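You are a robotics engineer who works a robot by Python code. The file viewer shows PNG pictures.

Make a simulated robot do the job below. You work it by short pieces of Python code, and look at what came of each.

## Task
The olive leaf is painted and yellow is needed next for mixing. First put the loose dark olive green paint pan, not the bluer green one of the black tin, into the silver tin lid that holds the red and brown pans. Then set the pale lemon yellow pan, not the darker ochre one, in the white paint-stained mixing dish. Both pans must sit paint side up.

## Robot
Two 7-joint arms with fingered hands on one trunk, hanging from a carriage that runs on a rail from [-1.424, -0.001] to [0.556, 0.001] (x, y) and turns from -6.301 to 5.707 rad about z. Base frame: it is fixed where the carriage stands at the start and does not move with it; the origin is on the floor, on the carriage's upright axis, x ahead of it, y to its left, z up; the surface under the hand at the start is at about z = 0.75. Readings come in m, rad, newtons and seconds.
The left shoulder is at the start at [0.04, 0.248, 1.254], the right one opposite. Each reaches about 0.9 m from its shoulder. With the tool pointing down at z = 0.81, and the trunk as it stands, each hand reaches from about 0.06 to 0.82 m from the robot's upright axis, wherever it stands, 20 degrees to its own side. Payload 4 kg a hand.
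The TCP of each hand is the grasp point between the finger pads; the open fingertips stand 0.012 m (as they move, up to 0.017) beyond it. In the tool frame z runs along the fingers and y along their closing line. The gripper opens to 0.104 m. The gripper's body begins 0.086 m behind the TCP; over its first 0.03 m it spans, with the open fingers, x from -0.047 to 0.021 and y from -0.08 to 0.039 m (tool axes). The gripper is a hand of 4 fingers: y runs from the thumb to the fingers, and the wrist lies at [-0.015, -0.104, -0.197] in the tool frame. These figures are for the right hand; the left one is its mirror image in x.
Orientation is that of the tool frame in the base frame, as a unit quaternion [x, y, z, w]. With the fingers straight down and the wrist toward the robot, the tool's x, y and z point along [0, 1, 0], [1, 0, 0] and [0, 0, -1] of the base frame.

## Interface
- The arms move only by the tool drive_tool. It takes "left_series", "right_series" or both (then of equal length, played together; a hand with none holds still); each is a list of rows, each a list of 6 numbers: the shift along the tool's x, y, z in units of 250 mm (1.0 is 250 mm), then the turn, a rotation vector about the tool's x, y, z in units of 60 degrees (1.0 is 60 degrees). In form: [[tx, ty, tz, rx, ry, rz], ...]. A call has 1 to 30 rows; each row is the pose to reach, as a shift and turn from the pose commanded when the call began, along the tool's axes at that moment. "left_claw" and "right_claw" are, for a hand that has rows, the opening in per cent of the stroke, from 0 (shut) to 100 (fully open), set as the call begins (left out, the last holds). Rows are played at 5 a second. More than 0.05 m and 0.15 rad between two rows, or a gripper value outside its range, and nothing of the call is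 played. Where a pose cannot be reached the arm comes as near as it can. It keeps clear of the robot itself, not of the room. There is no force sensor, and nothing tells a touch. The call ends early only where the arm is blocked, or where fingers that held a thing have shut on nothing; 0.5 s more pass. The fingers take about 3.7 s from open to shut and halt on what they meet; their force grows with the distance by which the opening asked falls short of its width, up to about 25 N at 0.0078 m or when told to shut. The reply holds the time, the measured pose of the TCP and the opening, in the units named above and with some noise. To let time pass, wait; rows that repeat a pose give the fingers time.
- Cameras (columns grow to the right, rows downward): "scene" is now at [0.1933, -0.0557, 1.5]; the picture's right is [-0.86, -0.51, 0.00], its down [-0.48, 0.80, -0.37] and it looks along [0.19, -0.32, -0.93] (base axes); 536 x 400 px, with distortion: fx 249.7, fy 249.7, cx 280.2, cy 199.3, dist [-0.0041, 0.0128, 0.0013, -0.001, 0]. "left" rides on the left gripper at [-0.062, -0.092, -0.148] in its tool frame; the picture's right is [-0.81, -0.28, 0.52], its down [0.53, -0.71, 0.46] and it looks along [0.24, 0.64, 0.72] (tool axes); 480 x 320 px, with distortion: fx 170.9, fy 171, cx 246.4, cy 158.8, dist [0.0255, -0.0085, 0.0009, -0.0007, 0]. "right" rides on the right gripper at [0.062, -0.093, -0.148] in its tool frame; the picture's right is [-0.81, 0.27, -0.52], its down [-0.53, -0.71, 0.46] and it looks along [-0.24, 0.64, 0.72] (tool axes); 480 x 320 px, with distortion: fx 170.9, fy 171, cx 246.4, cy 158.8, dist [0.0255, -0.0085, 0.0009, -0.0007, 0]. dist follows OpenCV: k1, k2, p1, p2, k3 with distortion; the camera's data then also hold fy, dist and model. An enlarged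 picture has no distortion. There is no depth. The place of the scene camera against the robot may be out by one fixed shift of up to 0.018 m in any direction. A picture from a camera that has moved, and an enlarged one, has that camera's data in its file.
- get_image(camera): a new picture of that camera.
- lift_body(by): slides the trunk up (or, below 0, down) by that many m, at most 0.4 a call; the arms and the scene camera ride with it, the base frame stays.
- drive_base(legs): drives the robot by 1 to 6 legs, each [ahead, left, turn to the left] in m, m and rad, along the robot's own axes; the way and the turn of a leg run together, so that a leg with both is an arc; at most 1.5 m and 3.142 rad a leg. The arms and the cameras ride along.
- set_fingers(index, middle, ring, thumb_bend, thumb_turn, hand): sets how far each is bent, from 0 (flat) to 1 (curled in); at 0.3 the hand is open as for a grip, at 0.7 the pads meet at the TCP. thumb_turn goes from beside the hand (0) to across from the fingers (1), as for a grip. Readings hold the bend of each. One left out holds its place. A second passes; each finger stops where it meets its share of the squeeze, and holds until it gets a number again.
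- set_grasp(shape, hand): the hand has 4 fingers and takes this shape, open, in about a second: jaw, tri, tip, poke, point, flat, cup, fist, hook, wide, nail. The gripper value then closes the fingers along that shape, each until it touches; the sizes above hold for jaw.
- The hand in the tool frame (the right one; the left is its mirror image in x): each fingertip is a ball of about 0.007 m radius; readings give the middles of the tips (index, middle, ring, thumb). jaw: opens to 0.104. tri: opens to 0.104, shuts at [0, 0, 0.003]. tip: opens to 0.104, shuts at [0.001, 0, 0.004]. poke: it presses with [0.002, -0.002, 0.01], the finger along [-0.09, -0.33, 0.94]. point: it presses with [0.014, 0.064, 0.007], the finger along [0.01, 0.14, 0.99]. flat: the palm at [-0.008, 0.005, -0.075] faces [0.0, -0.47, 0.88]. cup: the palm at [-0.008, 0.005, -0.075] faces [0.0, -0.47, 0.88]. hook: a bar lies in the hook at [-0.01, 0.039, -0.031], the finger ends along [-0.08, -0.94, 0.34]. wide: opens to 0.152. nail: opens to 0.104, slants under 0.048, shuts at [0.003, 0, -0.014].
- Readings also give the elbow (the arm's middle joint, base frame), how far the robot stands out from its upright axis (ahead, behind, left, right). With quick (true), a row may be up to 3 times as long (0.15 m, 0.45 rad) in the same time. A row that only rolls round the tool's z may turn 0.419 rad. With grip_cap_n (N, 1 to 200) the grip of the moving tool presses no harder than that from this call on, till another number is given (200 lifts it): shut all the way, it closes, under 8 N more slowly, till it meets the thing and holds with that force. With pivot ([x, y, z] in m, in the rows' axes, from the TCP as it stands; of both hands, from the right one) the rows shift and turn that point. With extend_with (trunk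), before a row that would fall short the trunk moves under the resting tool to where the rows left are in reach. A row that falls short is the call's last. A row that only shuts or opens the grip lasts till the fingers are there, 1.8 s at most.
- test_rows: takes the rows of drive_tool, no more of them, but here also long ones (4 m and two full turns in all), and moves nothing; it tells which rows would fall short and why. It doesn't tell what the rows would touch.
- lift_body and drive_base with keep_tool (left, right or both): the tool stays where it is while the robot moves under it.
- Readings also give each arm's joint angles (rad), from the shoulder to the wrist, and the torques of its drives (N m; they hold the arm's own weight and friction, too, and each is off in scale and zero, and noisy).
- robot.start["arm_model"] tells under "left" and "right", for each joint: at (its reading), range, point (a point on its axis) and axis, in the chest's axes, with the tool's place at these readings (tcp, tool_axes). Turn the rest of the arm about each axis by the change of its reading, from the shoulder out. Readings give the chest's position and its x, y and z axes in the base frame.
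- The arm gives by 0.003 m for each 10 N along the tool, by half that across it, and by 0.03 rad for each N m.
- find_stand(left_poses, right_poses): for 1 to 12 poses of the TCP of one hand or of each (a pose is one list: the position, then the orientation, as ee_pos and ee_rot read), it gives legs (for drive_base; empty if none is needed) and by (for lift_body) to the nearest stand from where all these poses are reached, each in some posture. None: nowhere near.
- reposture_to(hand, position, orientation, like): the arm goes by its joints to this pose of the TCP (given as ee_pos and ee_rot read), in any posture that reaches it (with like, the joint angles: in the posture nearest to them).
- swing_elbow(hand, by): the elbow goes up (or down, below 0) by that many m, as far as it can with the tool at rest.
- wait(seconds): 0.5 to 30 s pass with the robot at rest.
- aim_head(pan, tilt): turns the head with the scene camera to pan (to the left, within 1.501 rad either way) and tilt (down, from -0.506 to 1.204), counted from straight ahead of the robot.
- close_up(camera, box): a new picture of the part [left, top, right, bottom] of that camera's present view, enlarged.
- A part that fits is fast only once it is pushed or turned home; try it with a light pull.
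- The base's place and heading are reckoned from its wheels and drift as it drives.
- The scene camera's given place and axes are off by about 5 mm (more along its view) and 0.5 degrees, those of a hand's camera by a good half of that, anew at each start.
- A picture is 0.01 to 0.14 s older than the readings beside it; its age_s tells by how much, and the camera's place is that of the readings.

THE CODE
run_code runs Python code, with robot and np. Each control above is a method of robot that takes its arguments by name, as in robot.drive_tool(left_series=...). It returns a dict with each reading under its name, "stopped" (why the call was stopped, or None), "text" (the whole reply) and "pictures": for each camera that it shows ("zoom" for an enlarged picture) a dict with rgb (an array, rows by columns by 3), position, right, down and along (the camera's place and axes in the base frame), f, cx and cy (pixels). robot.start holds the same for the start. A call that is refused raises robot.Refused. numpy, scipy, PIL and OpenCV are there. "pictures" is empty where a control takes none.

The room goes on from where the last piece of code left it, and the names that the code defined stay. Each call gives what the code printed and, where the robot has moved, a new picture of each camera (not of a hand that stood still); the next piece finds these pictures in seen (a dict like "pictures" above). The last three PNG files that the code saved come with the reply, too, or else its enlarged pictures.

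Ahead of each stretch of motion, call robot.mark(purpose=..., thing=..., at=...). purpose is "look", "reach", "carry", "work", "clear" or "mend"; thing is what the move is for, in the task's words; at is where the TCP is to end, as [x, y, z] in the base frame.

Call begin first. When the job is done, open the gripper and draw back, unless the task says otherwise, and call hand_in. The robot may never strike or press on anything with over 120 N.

Request:
begin()

```text
The code runs in /workdir/runs/start0.
t: 0.0
left_ee_pos: [0.5369, 0.3742, 0.984]
left_ee_rot: [0.707, 0.707, 0.0, 0.001]
left_gripper_width: 0.1037
left_shape: jaw
left_bend: [0.3, 0.3, 0.3, 0.3, 0.97]
left_fingertips: [[-0.0065, 0.0574, 0.0028], [0.0116, 0.0592, 0.0042], [0.0281, 0.0606, 0.0002], [-0.0001, -0.0589, 0.002]]
left_joint angles: [0.23, 0.621, 0.059, 1.977, 0.59, -1.524, 0.188]
left_joint torques: [12.29, 5.46, 4.87, 4.41, -0.22, 0.89, -0.02]
left_elbow: [0.1278, 0.4394, 1.0028]
right_ee_pos: [0.4085, -0.4628, 1.0308]
right_ee_rot: [0.708, 0.707, 0.001, 0.0]
right_gripper_width: 0.1036
right_shape: jaw
right_bend: [0.3, 0.3, 0.3, 0.3, 0.97]
right_fingertips: [[0.0054, 0.0579, 0.0031], [-0.0109, 0.0594, 0.0044], [-0.0281, 0.059, 0.0005], [0.0, -0.0589, 0.0018]]
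right_joint angles: [-0.037, 2.464, -0.621, 2.241, 0.934, -0.033, 1.323]
right_joint torques: [8.96, 16.22, 3.96, -2.39, -0.1, 0.07, 0.19]
right_elbow: [0.0714, -0.4644, 1.4965]
trunk travel left (down, up): [-0.456, 0.307]
robot x, y, heading: [0.0011, 0.0044, 0.006]
stands out: [0.613, 0.094, 0.512, 0.55]
chest position: [-0.0001, 0.0008, 1.2538]
chest axes: [[1.0, 0.0, 0.0], [0.0, 1.0, 0.0], [0.0, 0.0, 1.0]]
head pan, tilt: [-1.031, 1.189]
at 0 s; pictures: scene, right, left
```

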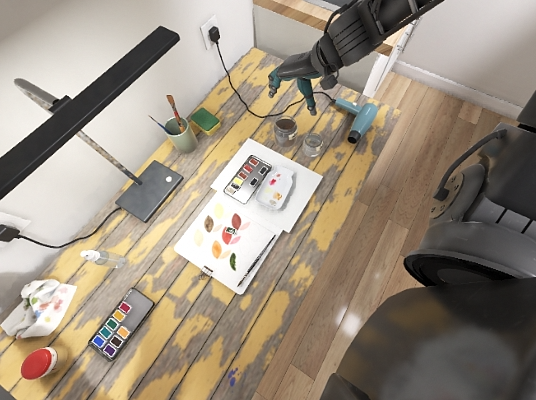

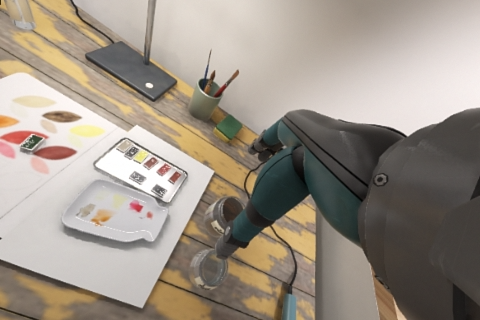

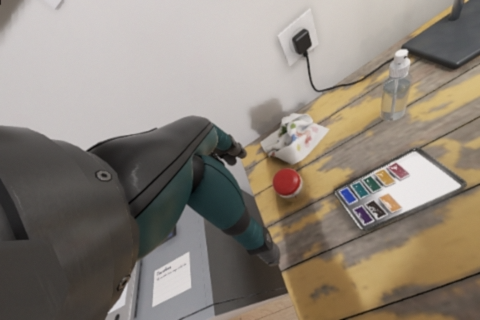

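```python
from PIL import Image
import json
print(robot.start.keys())
for k,v in robot.start['pictures'].items():
    print(k,{a:(b if a!='rgb' else b.shape) for a,b in v.items()})
print(robot.start['arm_model'])
z1=robot.close_up(camera='scene',box=[205,135,315,225])['pictures']['zoom']
z2=robot.close_up(camera='scene',box=[190,195,280,270])['pictures']['zoom']
z3=robot.close_up(camera='right',box=[0,110,210,250])['pictures']['zoom']
for z in (z1,z2,z3): print({a:(b if a!='rgb' else b.shape) for a,b in z.items()})
```

```text
dict_keys(['stopped', 'text', 't', 'left_ee_pos', 'left_ee_rot', 'left_gripper_width', 'left_shape', 'left_bend', 'left_fingertips', 'left_joint angles', 'left_joint torques', 'left_elbow', 'right_ee_pos', 'right_ee_rot', 'right_gripper_width', 'right_shape', 'right_bend', 'right_fingertips', 'right_joint angles', 'right_joint torques', 'right_elbow', 'trunk travel left (down, up)', 'robot x, y, heading', 'stands out', 'chest position', 'chest axes', 'head pan, tilt', 'pictures', 'arm_model'])
scene {'position': array([ 0.1933, -0.0557,  1.5   ]), 'right': array([-0.8578, -0.5139,  0.    ]), 'down': array([-0.4767,  0.7957, -0.3736]), 'along': array([ 0.192 , -0.3205, -0.9276]), 'f': 249.7, 'cx': 280.2, 'cy': 199.3, 'fy': 249.7, 'dist': array([-0.0041,  0.0128,  0.0013, -0.001 ,  0.    ]), 'model': 'radial', 'age_s': 0.028, 'rgb': (400, 536, 3)}
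right {'position': array([ 0.3161, -0.401 ,  1.1791]), 'right': array([ 0.274 , -0.8109,  0.5171]), 'down': array([-0.7136, -0.5319, -0.4559]), 'along': array([ 0.6447, -0.244 , -0.7244]), 'f': 170.9, 'cx': 246.4, 'cy': 158.8, 'fy': 171.0, 'dist': array([ 0.0255, -0.0085,  0.0009, -0.0007,  0.    ]), 'model': 'radial', 'age_s': 0.048, 'rgb': (320, 480, 3)}
left {'position': array([0.445 , 0.3123, 1.1334]), 'right': array([-0.2753, -0.8109, -0.5164]), 'down': array([-0.7132,  0.5324, -0.4558]), 'along': array([ 0.6446,  0.2429, -0.7249]), 'f': 170.9, 'cx': 246.4, 'cy': 158.8, 'fy': 171.0, 'dist': array([ 0.0255, -0.0085,  0.0009, -0.0007,  0.    ]), 'model': 'radial', 'age_s': 0.016, 'rgb': (320, 480, 3)}
{'left': {'at': [0.23021, 0.62116, 0.05882, 1.97728, 0.58957, -1.5235, 0.18762], 'range': [[-1.15192, 2.96706], [-0.40143, 2.56563], [-2.56563, 2.56563], [0.03491, 2.51327], [-2.86234, 2.86234], [-2.00713, 2.00713], [-3.00197, 3.00197]], 'point': [[0.04, 0.1765, 0.0], [0.04, 0.2483, 0.0], [0.0581, 0.3049, -0.077], [0.1299, 0.4386, -0.2488], [0.2382, 0.4347, -0.2058], [0.4323, 0.3901, -0.0737], [0.4654, 0.3901, -0.1176]], 'axis': [[0.0, -1.0, 0.0], [0.9736, 0.0, 0.2282], [-0.1856, -0.582, 0.7917], [0.1898, -0.8118, -0.5523], [-0.8122, 0.1863, -0.5529], [-0.149, -0.9825, -0.1122], [-0.6019, 0.0001, 0.7986]], 'slides': [False, False, False, False, False, False, False], 'tcp': [0.5368, 0.3751, -0.2709], 'tool_axes': [[0.0, 1.0, -0.0001], [1.0, 0.0, 0.0001], [0.0001, -0.0001, -1.0]]}, 'right': {'at': [-0.03735, 2.46528, -0.62204, 2.24013, 0.93427, -0.03316, 1.32348], 'range': [[-1.15192, 2.96706], [-0.40143, 2.56563], [-2.56563, 2.56563], [0.03491, 2.51327], [-2.86234, 2.86234], [-2.00713, 2.00713], [-3.00197, 3.00197]], 'point': [[0.04, -0.1765, 0.0], [0.04, -0.2483, 0.0], [0.0428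, -0.3092, 0.0759], [0.074, -0.4654, 0.2407], [0.1584, -0.4855, 0.1628], [0.3037, -0.4778, -0.0268], [0.3368, -0.4778, -0.0707]], 'axis': [[0.0, -1.0, 0.0], [-0.9993, 0.0, 0.0373], [0.0291, -0.626, 0.7793], [0.6012, 0.6338, 0.4867], [0.6082, 0.0321, -0.7931], [0.7742, -0.2448, 0.5837], [0.602, 0.0, -0.7985]], 'slides': [False, False, False, False, False, False, False], 'tcp': [0.4082, -0.4628, -0.224], 'tool_axes': [[0.0, 1.0, 0.0001], [1.0, 0.0, 0.0003], [0.0003, 0.0001, -1.0]]}}
{'position': array([ 0.1933, -0.0557,  1.5   ]), 'right': array([-0.8578, -0.5139,  0.    ]), 'down': array([-0.4767,  0.7957, -0.3736]), 'along': array([ 0.192 , -0.3205, -0.9276]), 'f': 1096.3, 'cx': 356.4, 'cy': 282.8, 'age_s': 0.028, 'rgb': (396, 536, 3)}
{'position': array([ 0.1933, -0.0557,  1.5   ]), 'right': array([-0.8578, -0.5139,  0.    ]), 'down': array([-0.4767,  0.7957, -0.3736]), 'along': array([ 0.192 , -0.3205, -0.9276]), 'f': 1317.7, 'cx': 506.1, 'cy': 22.9, 'age_s': 0.028, 'rgb': (396, 536, 3)}
{'position': array([ 0.3161, -0.401 ,  1.1791]), 'right': array([ 0.274 , -0.8109,  0.5171]), 'down': array([-0.7136, -0.5319, -0.4559]), 'along': array([ 0.6447, -0.244 , -0.7244]), 'f': 393.5, 'cx': 560.1, 'cy': 111.9, 'age_s': 0.048, 'rgb': (320, 480, 3)}
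at 0 s; pictures: 002_zoom.png, 003_zoom.png, 004_zoom.png
```

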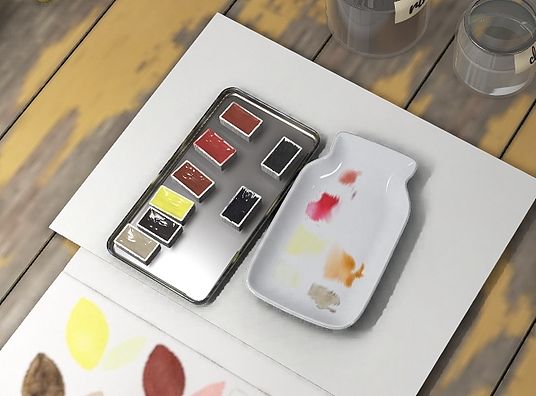

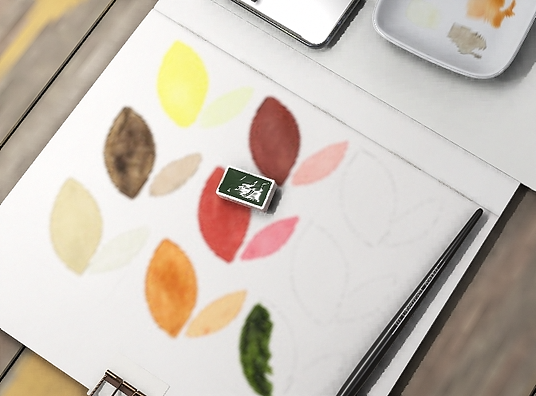

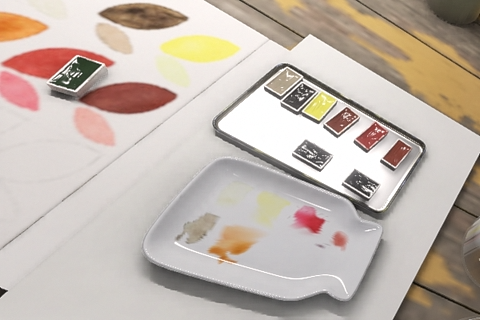

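```python
def zoom(cam,box,name=None,scale=2):
    z=robot.close_up(camera=cam,box=box)['pictures']['zoom']
    if name:
        im=Image.fromarray(z['rgb']); im=im.resize((im.width*scale,im.height*scale),Image.LANCZOS); im.save(name)
    return z
za=zoom('scene',[220,150,280,206],'a.png')
zb=zoom('scene',[85,280,165,365],'b.png')
zc=zoom('right',[90,130,195,205],'c.png')
for z in (za,zb,zc): print({a:(b if a!='rgb' else b.shape) for a,b in z.items()})
```

```text
{'position': array([ 0.1933, -0.0557,  1.5   ]), 'right': array([-0.8578, -0.5139,  0.    ]), 'down': array([-0.4767,  0.7957, -0.3736]), 'along': array([ 0.192 , -0.3205, -0.9276]), 'f': 1762.7, 'cx': 480.8, 'cy': 348.5, 'age_s': 0.028, 'rgb': (396, 536, 3)}
{'position': array([ 0.1933, -0.0557,  1.5   ]), 'right': array([-0.8578, -0.5139,  0.    ]), 'down': array([-0.4767,  0.7957, -0.3736]), 'along': array([ 0.192 , -0.3205, -0.9276]), 'f': 1167.7, 'cx': 988.7, 'cy': -374.2, 'age_s': 0.028, 'rgb': (396, 536, 3)}
{'position': array([ 0.3161, -0.401 ,  1.1791]), 'right': array([ 0.274 , -0.8109,  0.5171]), 'down': array([-0.7136, -0.5319, -0.4559]), 'along': array([ 0.6447, -0.244 , -0.7244]), 'f': 732.8, 'cx': 679.4, 'cy': 122.9, 'age_s': 0.048, 'rgb': (320, 480, 3)}
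at 0 s; pictures: a.png, b.png, c.png
```

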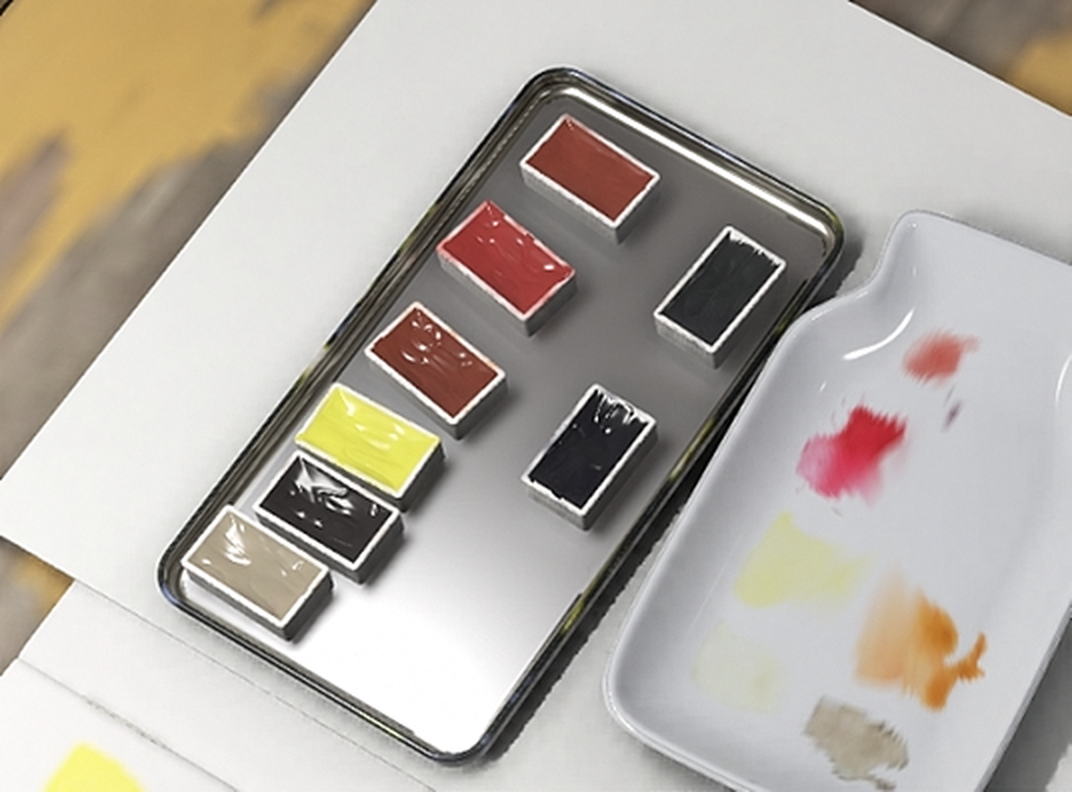

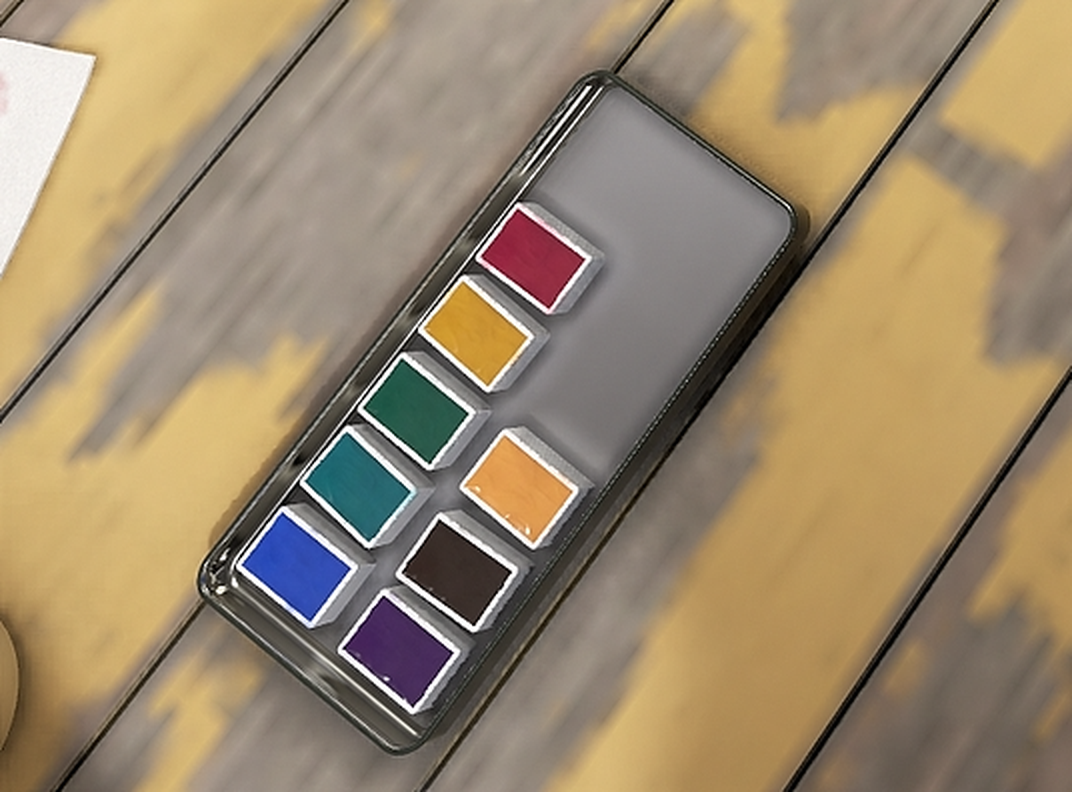

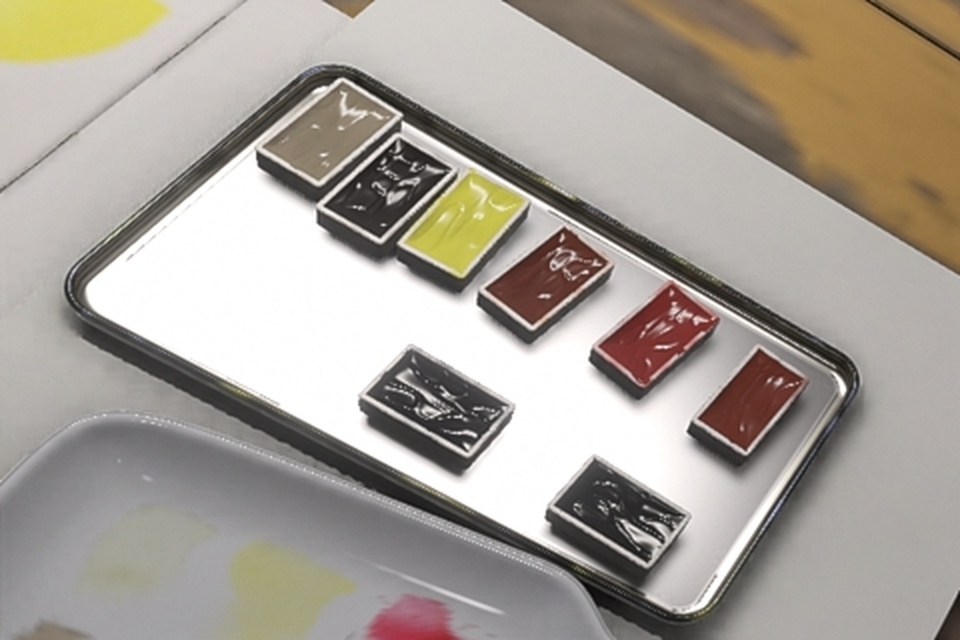

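```python
def ray(z,u,v,s=2):
    u=(u+0.5)/s-0.5; v=(v+0.5)/s-0.5
    d=z['along']+z['right']*(u-z['cx'])/z['f']+z['down']*(v-z['cy'])/z['f']
    return np.array(z['position']),d/np.linalg.norm(d)
def onz(z,u,v,h,s=2):
    p,d=ray(z,u,v,s); return p+d*(h-p[2])/d[2]
def tri(*rs):
    A=np.zeros((3,3));b=np.zeros(3)
    for p,d in rs:
        M=np.eye(3)-np.outer(d,d);A+=M;b+=M@p
    x=np.linalg.solve(A,b)
    return x,[np.linalg.norm(np.cross(x-p,d)) for p,d in rs]
def proj(z,P,s=2):
    q=np.array(P)-z['position']; w=q@z['along']
    return np.array([(z['cx']+z['f']*(q@z['right'])/w+0.5)*s-0.5,(z['cy']+z['f']*(q@z['down'])/w+0.5)*s-0.5])
np.set_printoptions(precision=4,suppress=True)
pairs={'y1':((337,384),(529,205)),'y2':((442,440),(463,283)),'y3':((402,499),(398,246)),'y4':((295,438),(468,168)),
'r1':((567,114),(808,380)),'r2':((660,176),(745,456)),'r3':((616,227),(688,424)),'r4':((521,163),(758,346)),
'b1':((229,506),(403,116)),'b2':((331,570),(320,188)),'b3':((283,628),(257,149)),'b4':((181,564),(342,78))}
for k,(a,c) in pairs.items():
    print(k,*tri(ray(za,*a),ray(zc,*c)), onz(za,*a,0.762),onz(zc,*c,0.762))
zd=zoom('scene',[210,213,255,247],'a.png')
ze=zoom('right',[0,115,80,170],'b.png')
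zf=zoom('right',[50,165,180,252],'c.png')
```

```text
y1 [ 0.5198 -0.3052  0.762 ] [np.float64(0.007054071289999796), np.float64(0.007054071289999647)] [ 0.5122 -0.3034  0.762 ] [ 0.5277 -0.3053  0.762 ]
y2 [ 0.4914 -0.306   0.7599] [np.float64(0.0070900622430483265), np.float64(0.007090062243048376)] [ 0.483  -0.3039  0.762 ] [ 0.4982 -0.3064  0.762 ]
y3 [ 0.4906 -0.2882  0.7616] [np.float64(0.0074788399364850745), np.float64(0.007478839936485089)] [ 0.4824 -0.2866  0.762 ] [ 0.4985 -0.2881  0.762 ]
y4 [ 0.519  -0.2877  0.7648] [np.float64(0.0070733426765897545), np.float64(0.007073342676589759)] [ 0.5126 -0.2868  0.762 ] [ 0.5283 -0.2869  0.762 ]
r1 [ 0.5144 -0.3946  0.7622] [np.float64(0.007728056398589415), np.float64(0.007728056398589482)] [ 0.5062 -0.3921  0.762 ] [ 0.523  -0.3956  0.762 ]
r2 [ 0.4865 -0.3922  0.7594] [np.float64(0.0073974461779249935), np.float64(0.007397446177924965)] [ 0.4776 -0.3892  0.762 ] [ 0.4934 -0.3928  0.762 ]
r3 [ 0.4873 -0.3747  0.7596] [np.float64(0.006825921125648658), np.float64(0.006825921125648626)] [ 0.479 -0.372  0.762] [ 0.4936 -0.3752  0.762 ]
r4 [ 0.5164 -0.3775  0.7618] [np.float64(0.007541387709637101), np.float64(0.00754138770963708)] [ 0.5082 -0.375   0.762 ] [ 0.5246 -0.3784  0.762 ]
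b1 [ 0.523  -0.2659  0.7637] [np.float64(0.0075119355296901415), np.float64(0.007511935529690497)] [ 0.5156 -0.2646  0.762 ] [ 0.5323 -0.2652  0.762 ]
b2 [ 0.4939 -0.2646  0.7625] [np.float64(0.007386700154522994), np.float64(0.007386700154523181)] [ 0.4862 -0.2634  0.762 ] [ 0.5022 -0.2641  0.762 ]
b3 [ 0.4951 -0.2471  0.7623] [np.float64(0.007348640512078315), np.float64(0.007348640512078264)] [ 0.4873 -0.2459  0.762 ] [ 0.5033 -0.2465  0.762 ]
b4 [ 0.5239 -0.2482  0.7638] [np.float64(0.007460204925127702), np.float64(0.007460204925127807)] [ 0.5166 -0.247   0.762 ] [ 0.5331 -0.2473  0.762 ]
at 0 s; pictures: a.png, b.png, c.png
```

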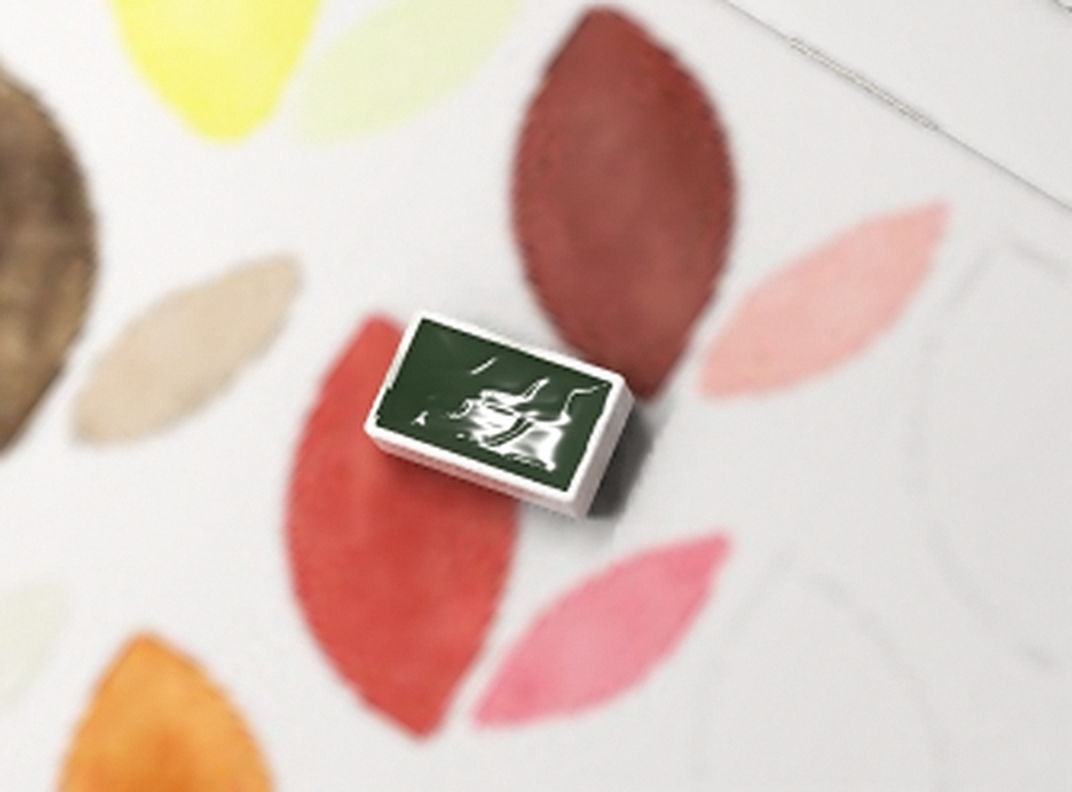

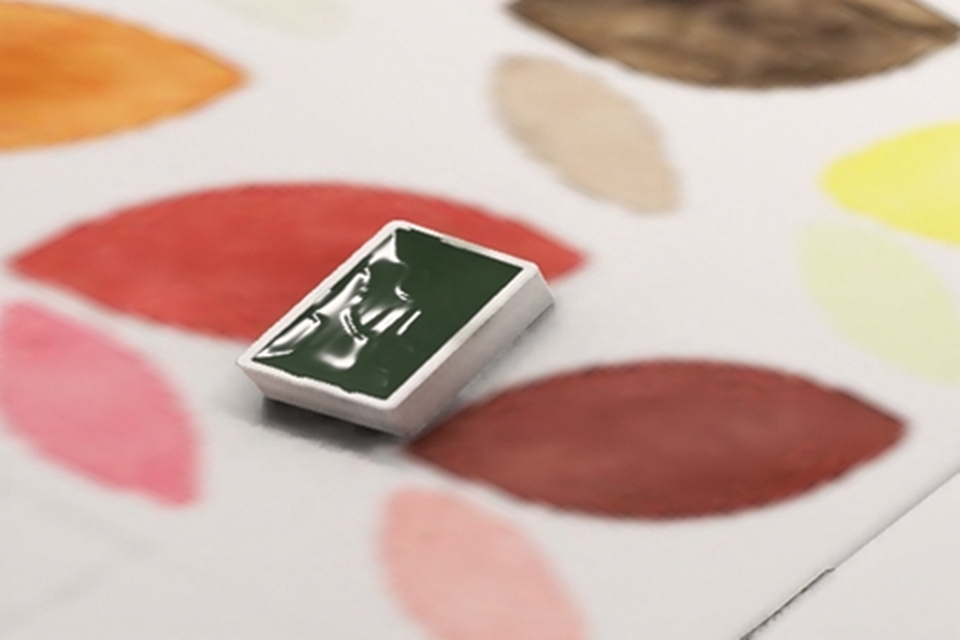

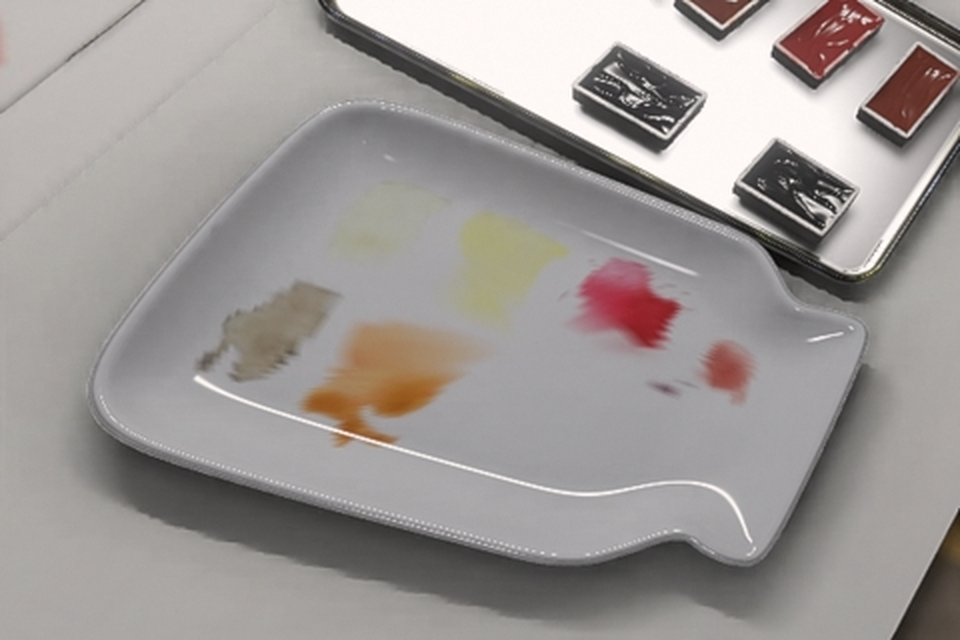

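```python
gp={'g1':((421,311),(538,264)),'g2':((626,376),(390,411)),'g3':((574,503),(236,362)),'g4':((365,427),(392,219)),
'leafRtop':((377,314),(587,261)),'leafRbot':((425,742),(5,265)),'maroontop':((601,5),(909,427)),'maroonbot':((648,402),(407,450)),'orange':((143,631),(248,76)),'yel':((228,143),(820,181)),'pink':((733,537),(196,505))}
for k,(a,c) in gp.items():
    print(k,*tri(ray(zd,*a),ray(ze,*c)), onz(zd,*a,0.762),onz(ze,*c,0.762))
zg=zoom('scene',[255,50,345,120],'a.png')
zh=zoom('left',[325,140,475,240],'b.png')
zi=zoom('right',[190,110,340,290],'c.png')
```

```text
g1 [ 0.4455 -0.1522  0.7619] [np.float64(0.0069772366543404685), np.float64(0.006977236654340322)] [ 0.4382 -0.1519  0.762 ] [ 0.4528 -0.1509  0.762 ]
g2 [ 0.4169 -0.1585  0.7612] [np.float64(0.0062681908879835685), np.float64(0.006268190887983417)] [ 0.4101 -0.1585  0.762 ] [ 0.4231 -0.1577  0.762 ]
g3 [ 0.4132 -0.141   0.7614] [np.float64(0.006550120904896187), np.float64(0.006550120904896307)] [ 0.4062 -0.1411  0.762 ] [ 0.4198 -0.1399  0.762 ]
g4 [ 0.4417 -0.1354  0.763 ] [np.float64(0.006367427574681312), np.float64(0.0063674275746813894)] [ 0.4353 -0.1354  0.762 ] [ 0.4487 -0.1334  0.762 ]
leafRtop [ 0.4531 -0.1501  0.7523] [np.float64(0.0066245442198742425), np.float64(0.0066245442198742495)] [ 0.4429 -0.1486  0.762 ] [ 0.4569 -0.1545  0.762 ]
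leafRbot [ 0.414  -0.1062  0.752 ] [np.float64(0.006184432633030916), np.float64(0.00618443263303074)] [ 0.4047 -0.1058  0.762 ] [ 0.4179 -0.1117  0.762 ]
maroontop [ 0.453  -0.2013  0.7517] [np.float64(0.007033701496170444), np.float64(0.007033701496170432)] [ 0.4421 -0.1989  0.762 ] [ 0.4569 -0.2051  0.762 ]
maroonbot [ 0.4155 -0.1586  0.7504] [np.float64(0.006324134654207353), np.float64(0.00632413465420731)] [ 0.4056 -0.1571  0.762 ] [ 0.4192 -0.1638  0.762 ]
orange [ 0.4539 -0.0995  0.754 ] [np.float64(0.00668032522790272), np.float64(0.006680325227902631)] [ 0.4441 -0.0989  0.762 ] [ 0.4582 -0.1037  0.762 ]
yel [ 0.4843 -0.1595  0.7523] [np.float64(0.0066242031084978855), np.float64(0.006624203108497921)] [ 0.4735 -0.1576  0.762 ] [ 0.4874 -0.1639  0.762 ]
pink [ 0.3957 -0.149   0.7508] [np.float64(0.006539192866781467), np.float64(0.006539192866781486)] [ 0.386 -0.148  0.762] [ 0.4001 -0.1542  0.762 ]
at 0 s; pictures: a.png, b.png, c.png
```

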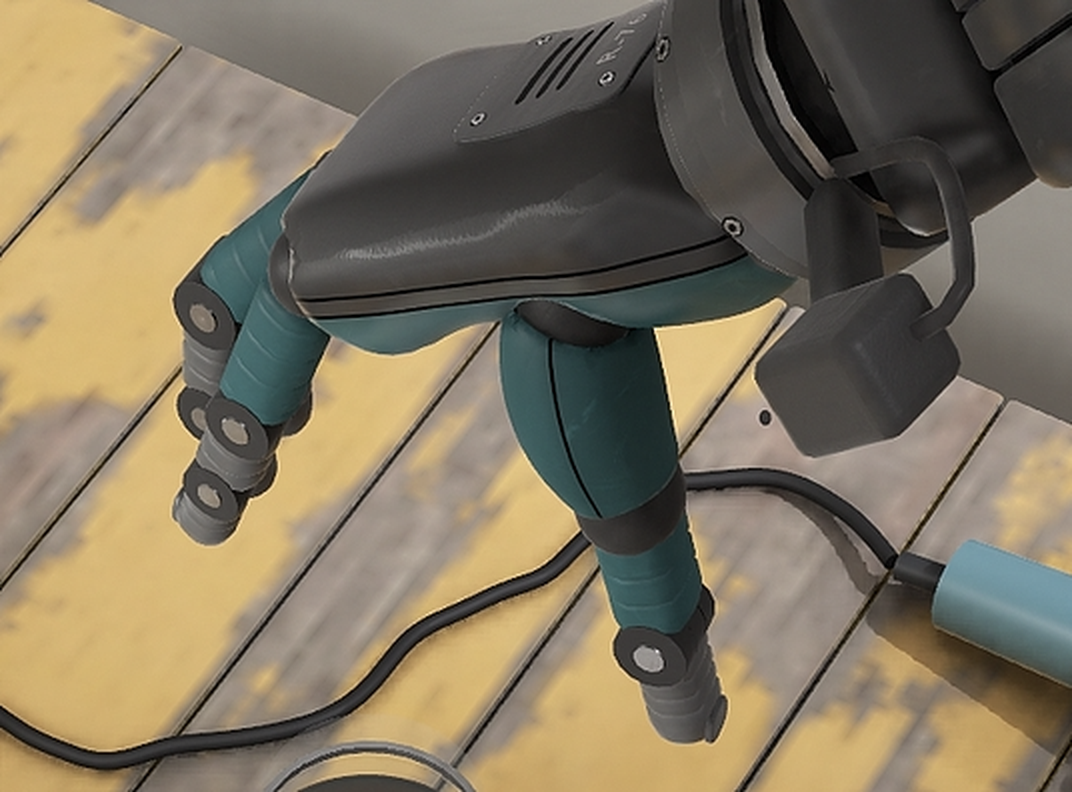

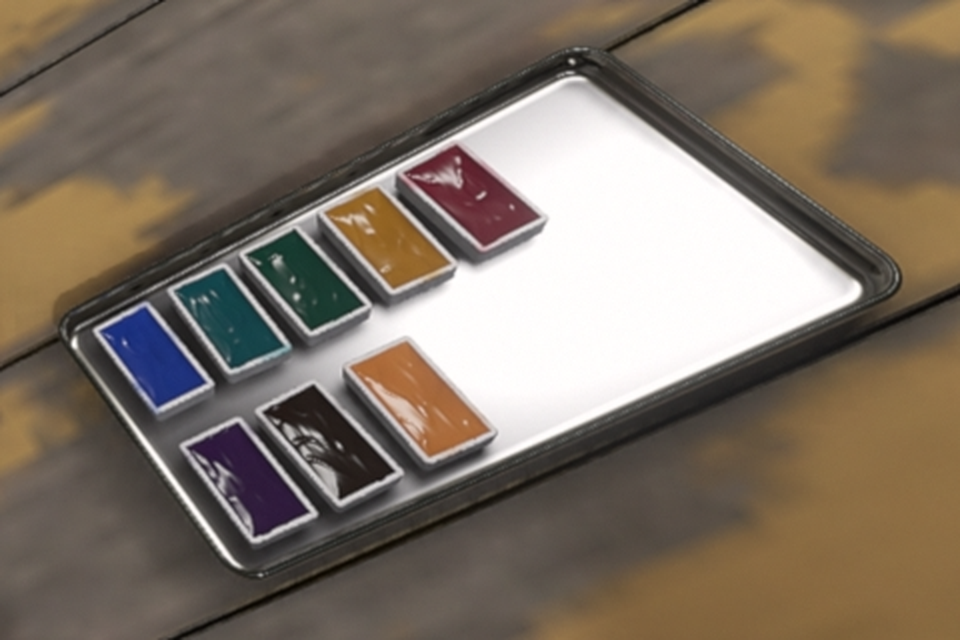

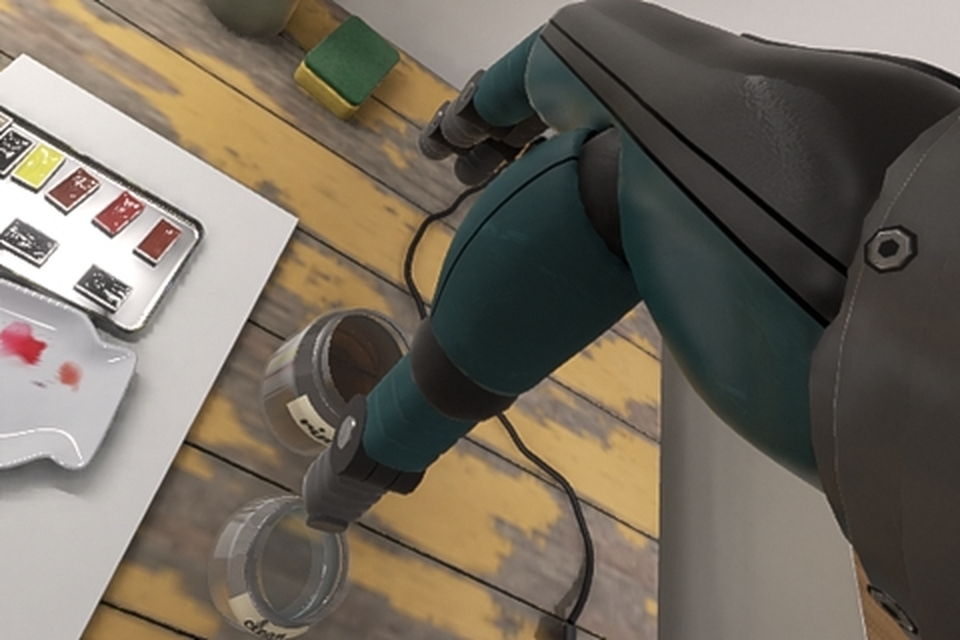

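```python
from scipy.spatial.transform import Rotation as Rot
from PIL import ImageDraw
S=robot.start
def tipsW(r,h='right'):
    R=Rot.from_quat(r[h+'_ee_rot']); return np.array(r[h+'_ee_pos'])+R.apply(np.array(r[h+'_fingertips']))
T=tipsW(S)
def overlay(z,pts,name,rad=0.007,s=2):
    im=Image.fromarray(z['rgb']); im=im.resize((im.width*s,im.height*s),Image.LANCZOS); d=ImageDraw.Draw(im)
    for P in pts:
        u,v=proj(z,P,s); r=rad*z['f']*s/((np.array(P)-z['position'])@z['along'])
        d.ellipse([u-r,v-r,u+r,v+r],outline=(255,0,0)); d.ellipse([u-1,v-1,u+1,v+1],fill=(255,0,0))
    im.save(name)
overlay(zg,list(T)+[S['pictures']['right']['position']],'a.png'); overlay(zi,T,'b.png')
bp={'m1':((523,201),(460,141)),'m2':((593,257),(548,218)),'m3':((551,313),(483,254)),'m4':((475,259),(397,175)),
'bl1':((283,506),(148,302)),'bl2':((358,568),(214,384)),'bl3':((311,628),(157,414)),'bl4':((234,563),(94,330)),
'p2':((460,650),(317,514)),'p3':((413,712),(253,545)),'o2':((580,488),(496,432))}
for k,(a,c) in bp.items():
    print(k,*tri(ray(zb,*a),ray(zh,*c)), onz(zb,*a,0.762),onz(zh,*c,0.762))
```

```text
m1 [0.5675 0.1678 0.7515] [np.float64(0.004383842851900026), np.float64(0.004383842851900116)] [0.5575 0.1651 0.762 ] [0.5685 0.1703 0.762 ]
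m2 [0.5385 0.1682 0.7518] [np.float64(0.004251293205680795), np.float64(0.004251293205680949)] [0.5293 0.1658 0.762 ] [0.5401 0.1704 0.762 ]
m3 [0.5382 0.1859 0.751 ] [np.float64(0.0037603134307883992), np.float64(0.003760313430788369)] [0.5293 0.183  0.762 ] [0.5392 0.1881 0.762 ]
m4 [0.5673 0.1865 0.7524] [np.float64(0.0038945239579849947), np.float64(0.0038945239579847245)] [0.5583 0.1838 0.762 ] [0.5681 0.1884 0.762 ]
bl1 [0.5689 0.2629 0.7495] [np.float64(0.0037456440855368946), np.float64(0.003745644085536977)] [0.5587 0.2581 0.762 ] [0.5686 0.2634 0.762 ]
bl2 [0.5392 0.263  0.7492] [np.float64(0.0037815046221183098), np.float64(0.0037815046221182386)] [0.5294 0.2583 0.762 ] [0.5396 0.2633 0.762 ]
bl3 [0.5394 0.2809 0.7484] [np.float64(0.003255001969967047), np.float64(0.003255001969967441)] [0.5299 0.2755 0.762 ] [0.5391 0.2809 0.762 ]
bl4 [0.5699 0.2808 0.7485] [np.float64(0.0030905745911460527), np.float64(0.0030905745911461785)] [0.5599 0.2752 0.762 ] [0.5685 0.281  0.762 ]
p2 [0.4991 0.263  0.7487] [np.float64(0.0029717492379275107), np.float64(0.0029717492379275146)] [0.4909 0.2583 0.762 ] [0.4999 0.2634 0.762 ]
p3 [0.4993 0.2811 0.7479] [np.float64(0.002439481884400982), np.float64(0.002439481884400945)] [0.4913 0.2756 0.762 ] [0.4994 0.2812 0.762 ]
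o2 [0.4988 0.2155 0.7498] [np.float64(0.003403532388168012), np.float64(0.003403532388167921)] [0.4905 0.212  0.762 ] [0.5002 0.2171 0.762 ]
at 0 s; pictures: a.png, b.png
```

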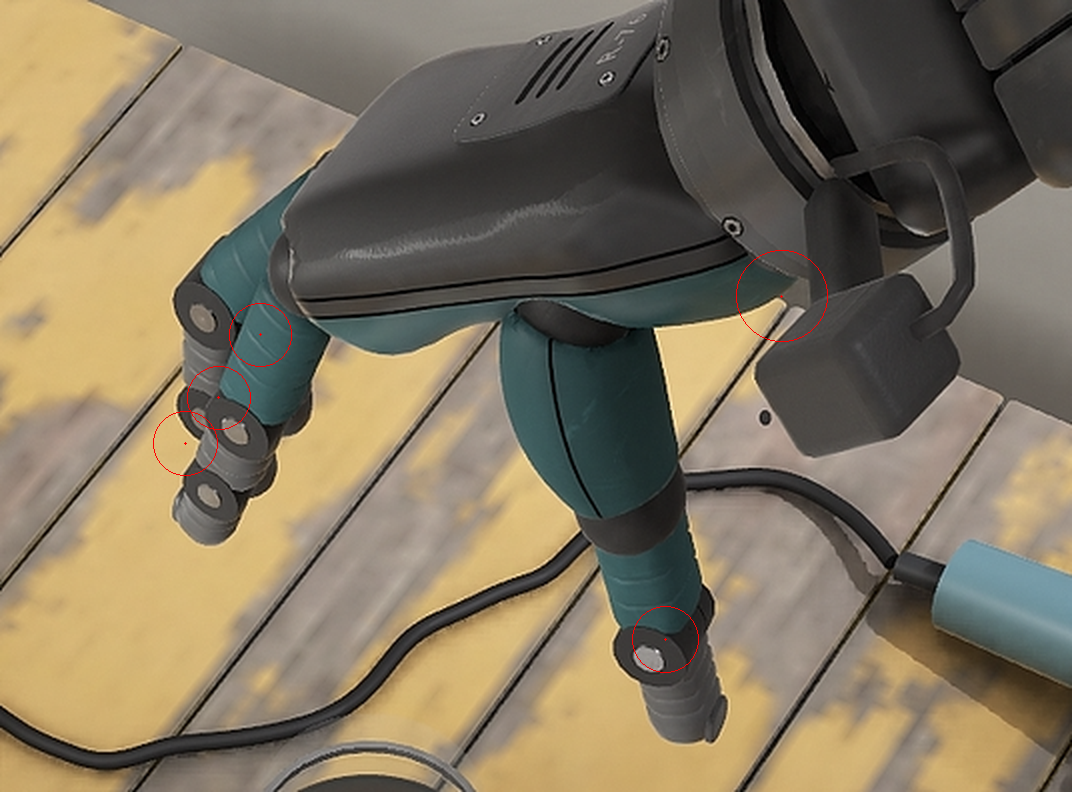

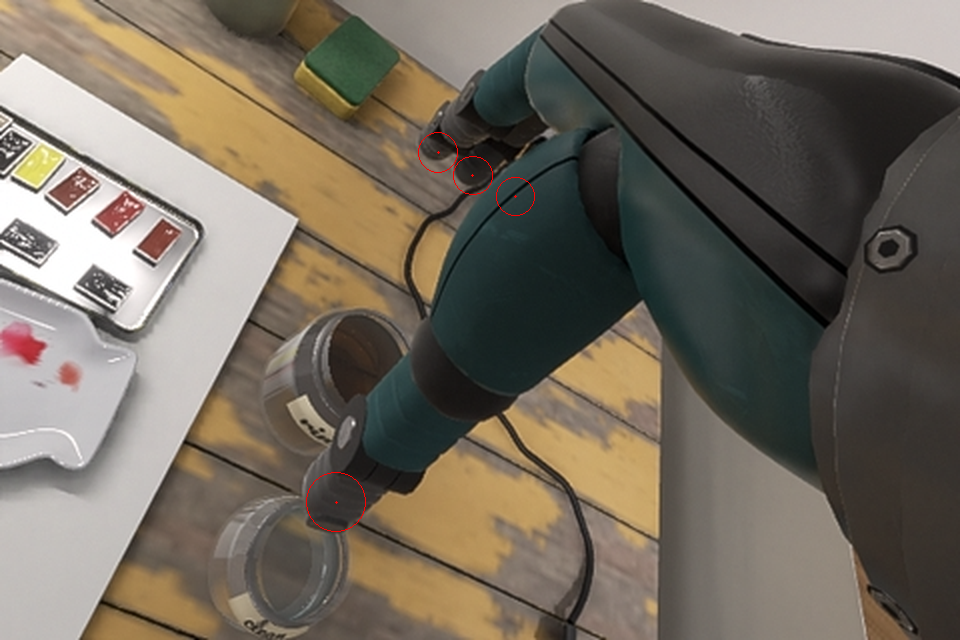

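```python
from scipy.optimize import least_squares
obs=[]  # (cam, z, name or known point, u, v, sigma_px(in shown px), scale)
for k,(a,c) in pairs.items(): obs+= [('scene',za,k,*a,3),('right',zc,k,*c,3)]
for k,(a,c) in gp.items():
    sg=4 if k[0]=='g' else 8
    obs+= [('scene',zd,k,*a,sg),('right',ze,k,*c,sg)]
for k,(a,c) in bp.items(): obs+= [('scene',zb,k,*a,3),('left',zh,k,*c,3)]
obs+=[('scene',zg,T[0],207,513,8),('scene',zg,T[3],682,710,8),('right',zi,T[0],436,143,4),('right',zi,T[1],473,167,4),('right',zi,T[3],333,498,5)]
groups={'pantop':(list(pairs.keys()),0.0005),'gtop':(['g1','g2','g3','g4'],0.0005),'page':([k for k in gp if k[0]!='g'],0.0007),'btop':(list(bp.keys()),0.0005)}
cams=['scene','right','left']
def corr(z,c):
    M=np.array([z['right'],z['down'],z['along']]).T
    M2=M@Rot.from_rotvec(c[3:]).as_matrix()
    o=dict(z); o['position']=np.array(z['position'])+M@c[:3]; o['right'],o['down'],o['along']=M2.T
    return o
def bundle(verbose=True):
    names=[]
    for o in obs:
        if isinstance(o[2],str) and o[2] not in names: names.append(o[2])
    gn=list(groups)
    x0=[np.zeros(18),np.full(len(gn),0.76)]
    for n in names:
        o=[o for o in obs if isinstance(o[2],str) and o[2]==n][0]
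        x0.append(onz(o[1],o[3],o[4],0.76))
    x0=np.concatenate(x0); off=18+len(gn)
    def f(x):
        C={c:x[6*i:6*i+6] for i,c in enumerate(cams)}
        P={n:x[off+3*i:off+3*i+3] for i,n in enumerate(names)}
        r=[];cache={}
        for c,z,n,u,v,sg in obs:
            if id(z) not in cache: cache[id(z)]=corr(z,C[c])
            r+=list((proj(cache[id(z)],P[n] if isinstance(n,str) else n)-[u,v])/sg)
        r+=list(C['scene']/[.011,.011,.012,.008,.008,.008])
        for c in cams[1:]: r+=list(C[c]/[.0025,.0025,.0035,.005,.005,.005])
        for j,g in enumerate(gn):
            r+=[(P[n][2]-x[18+j])/groups[g][1] for n in groups[g][0] if n in P]
        r.append((x[18+gn.index('pantop')]-x[18+gn.index('btop')]-0.0005)/0.003)
        return np.array(r)
    s=least_squares(f,x0,x_scale=0.001)
    x=s.x; cov=np.linalg.inv(s.jac.T@s.jac); sd=np.sqrt(np.diag(cov))
    C={c:x[6*i:6*i+6] for i,c in enumerate(cams)}
    P={n:x[off+3*i:off+3*i+3] for i,n in enumerate(names)}
    print('cost',s.cost,len(s.fun)-len(x),'max',np.abs(s.fun).max())
    print(C); print({g:(round(x[18+j],4),round(sd[18+j],4)) for j,g in enumerate(gn)})
    if verbose:
        for i,n in enumerate(names): print(n,P[n],sd[off+3*i:off+3*i+3])
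    return C,P,s
C,P,s=bundle()
```

```text
cost 8.932808519313118 75 max 0.9451964304754737
{'scene': array([-0.0024, -0.0104, -0.0091,  0.0004, -0.0031, -0.004 ]), 'right': array([ 0.0004,  0.002 ,  0.0016, -0.0035,  0.0011, -0.0042]), 'left': array([-0.0005, -0.0016, -0.0015,  0.0026,  0.0009,  0.0001])}
{'pantop': (np.float64(0.7631), np.float64(0.0033)), 'gtop': (np.float64(0.7617), np.float64(0.0035)), 'page': (np.float64(0.7514), np.float64(0.0037)), 'btop': (np.float64(0.7614), np.float64(0.0035))}
y1 [ 0.5245 -0.3096  0.763 ] [0.002  0.0014 0.0033]
y2 [ 0.495  -0.3105  0.763 ] [0.0019 0.0014 0.0033]
y3 [ 0.4947 -0.2927  0.7631] [0.0019 0.0014 0.0033]
y4 [ 0.5247 -0.2921  0.7632] [0.002  0.0014 0.0033]
r1 [ 0.5193 -0.3994  0.7631] [0.002  0.0016 0.0033]
r2 [ 0.4901 -0.3966  0.7631] [0.0019 0.0016 0.0033]
r3 [ 0.4909 -0.3791  0.7631] [0.0019 0.0016 0.0033]
r4 [ 0.5211 -0.3822  0.7631] [0.002  0.0016 0.0033]
b1 [ 0.5282 -0.2702  0.7631] [0.002  0.0014 0.0033]
b2 [ 0.4984 -0.2691  0.7631] [0.0019 0.0014 0.0033]
b3 [ 0.4995 -0.2515  0.763 ] [0.0019 0.0014 0.0033]
b4 [ 0.5291 -0.2523  0.7631] [0.002  0.0014 0.0033]
g1 [ 0.4497 -0.1563  0.7616] [0.0018 0.0016 0.0035]
g2 [ 0.4206 -0.163   0.7617] [0.0017 0.0016 0.0035]
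g3 [ 0.417  -0.1455  0.7616] [0.0017 0.0016 0.0035]
g4 [ 0.446  -0.1392  0.7618] [0.0018 0.0016 0.0035]
leafRtop [ 0.4575 -0.154   0.7514] [0.002  0.0017 0.0037]
leafRbot [ 0.4179 -0.1102  0.7514] [0.0019 0.0019 0.0037]
maroontop [ 0.4572 -0.2057  0.7515] [0.002  0.0016 0.0037]
maroonbot [ 0.4192 -0.1632  0.7514] [0.0018 0.0017 0.0037]
orange [ 0.4585 -0.1026  0.7515] [0.002  0.0019 0.0037]
yel [ 0.489  -0.1632  0.7514] [0.0021 0.0017 0.0037]
pink [ 0.3993 -0.1537  0.7514] [0.0018 0.0017 0.0037]
m1 [0.5699 0.1674 0.7613] [0.0027 0.0026 0.0036]
m2 [0.5412 0.1678 0.7613] [0.0026 0.0026 0.0036]
m3 [0.5406 0.1855 0.7613] [0.0026 0.0026 0.0036]
m4 [0.5699 0.186  0.7614] [0.0027 0.0026 0.0036]
bl1 [0.5702 0.2617 0.7614] [0.0028 0.0029 0.0036]
bl2 [0.5408 0.2618 0.7614] [0.0027 0.0029 0.0036]
bl3 [0.5407 0.2793 0.7614] [0.0027 0.003  0.0036]
bl4 [0.5708 0.2792 0.7614] [0.0029 0.003  0.0036]
p2 [0.5011 0.2617 0.7614] [0.0026 0.0029 0.0036]
p3 [0.501  0.2794 0.7614] [0.0026 0.003  0.0036]
o2 [0.5013 0.2148 0.7613] [0.0025 0.0027 0.0036]
at 0 s; pictures: none, as the robot has not moved
```

```python
import cv2
def ortho(z,cam,h,x0,x1,y0,y1,name,res=0.0002,grid=0.01,pts=()):
    zz=corr(z,C[cam])
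    # picture: up = +x, left = +y
    xs=np.arange(x1,x0,-res); ys=np.arange(y1,y0,-res)
    X,Y=np.meshgrid(xs,ys,indexing='ij'); Q=np.stack([X,Y,np.full_like(X,h)],-1)-zz['position']
    w=Q@zz['along']; u=zz['cx']+zz['f']*(Q@zz['right'])/w; v=zz['cy']+zz['f']*(Q@zz['down'])/w
    im=cv2.remap(z['rgb'],u.astype(np.float32),v.astype(np.float32),cv2.INTER_CUBIC)
    im=Image.fromarray(im); d=ImageDraw.Draw(im,'RGBA')
    for x in np.arange(np.ceil(x0/grid)*grid,x1,grid):
        r=(x1-x)/res; d.line([0,r,im.width,r],fill=(0,160,255,80)); d.text((2,r),'%.3f'%x,fill=(255,0,255,255))
    for y in np.arange(np.ceil(y0/grid)*grid,y1,grid):
        c=(y1-y)/res; d.line([c,0,c,im.height],fill=(0,160,255,80)); d.text((c,2),'%.3f'%y,fill=(255,0,255,255))
    for p in pts:
        c=(y1-p[1])/res; r=(x1-p[0])/res; d.ellipse([c-3,r-3,c+3,r+3],outline=(255,0,0,255))
    im.save(name)
ortho(za,'scene',0.7631,0.42,0.56,-0.42,-0.22,'a.png')
ortho(zc,'right',0.7631,0.42,0.56,-0.42,-0.22,'b.png')
ortho(z1,'scene',0.757,0.28,0.56,-0.46,-0.2,'c.png',res=0.0003,grid=0.02)
```

```text
at 0 s; pictures: a.png, b.png, c.png
```

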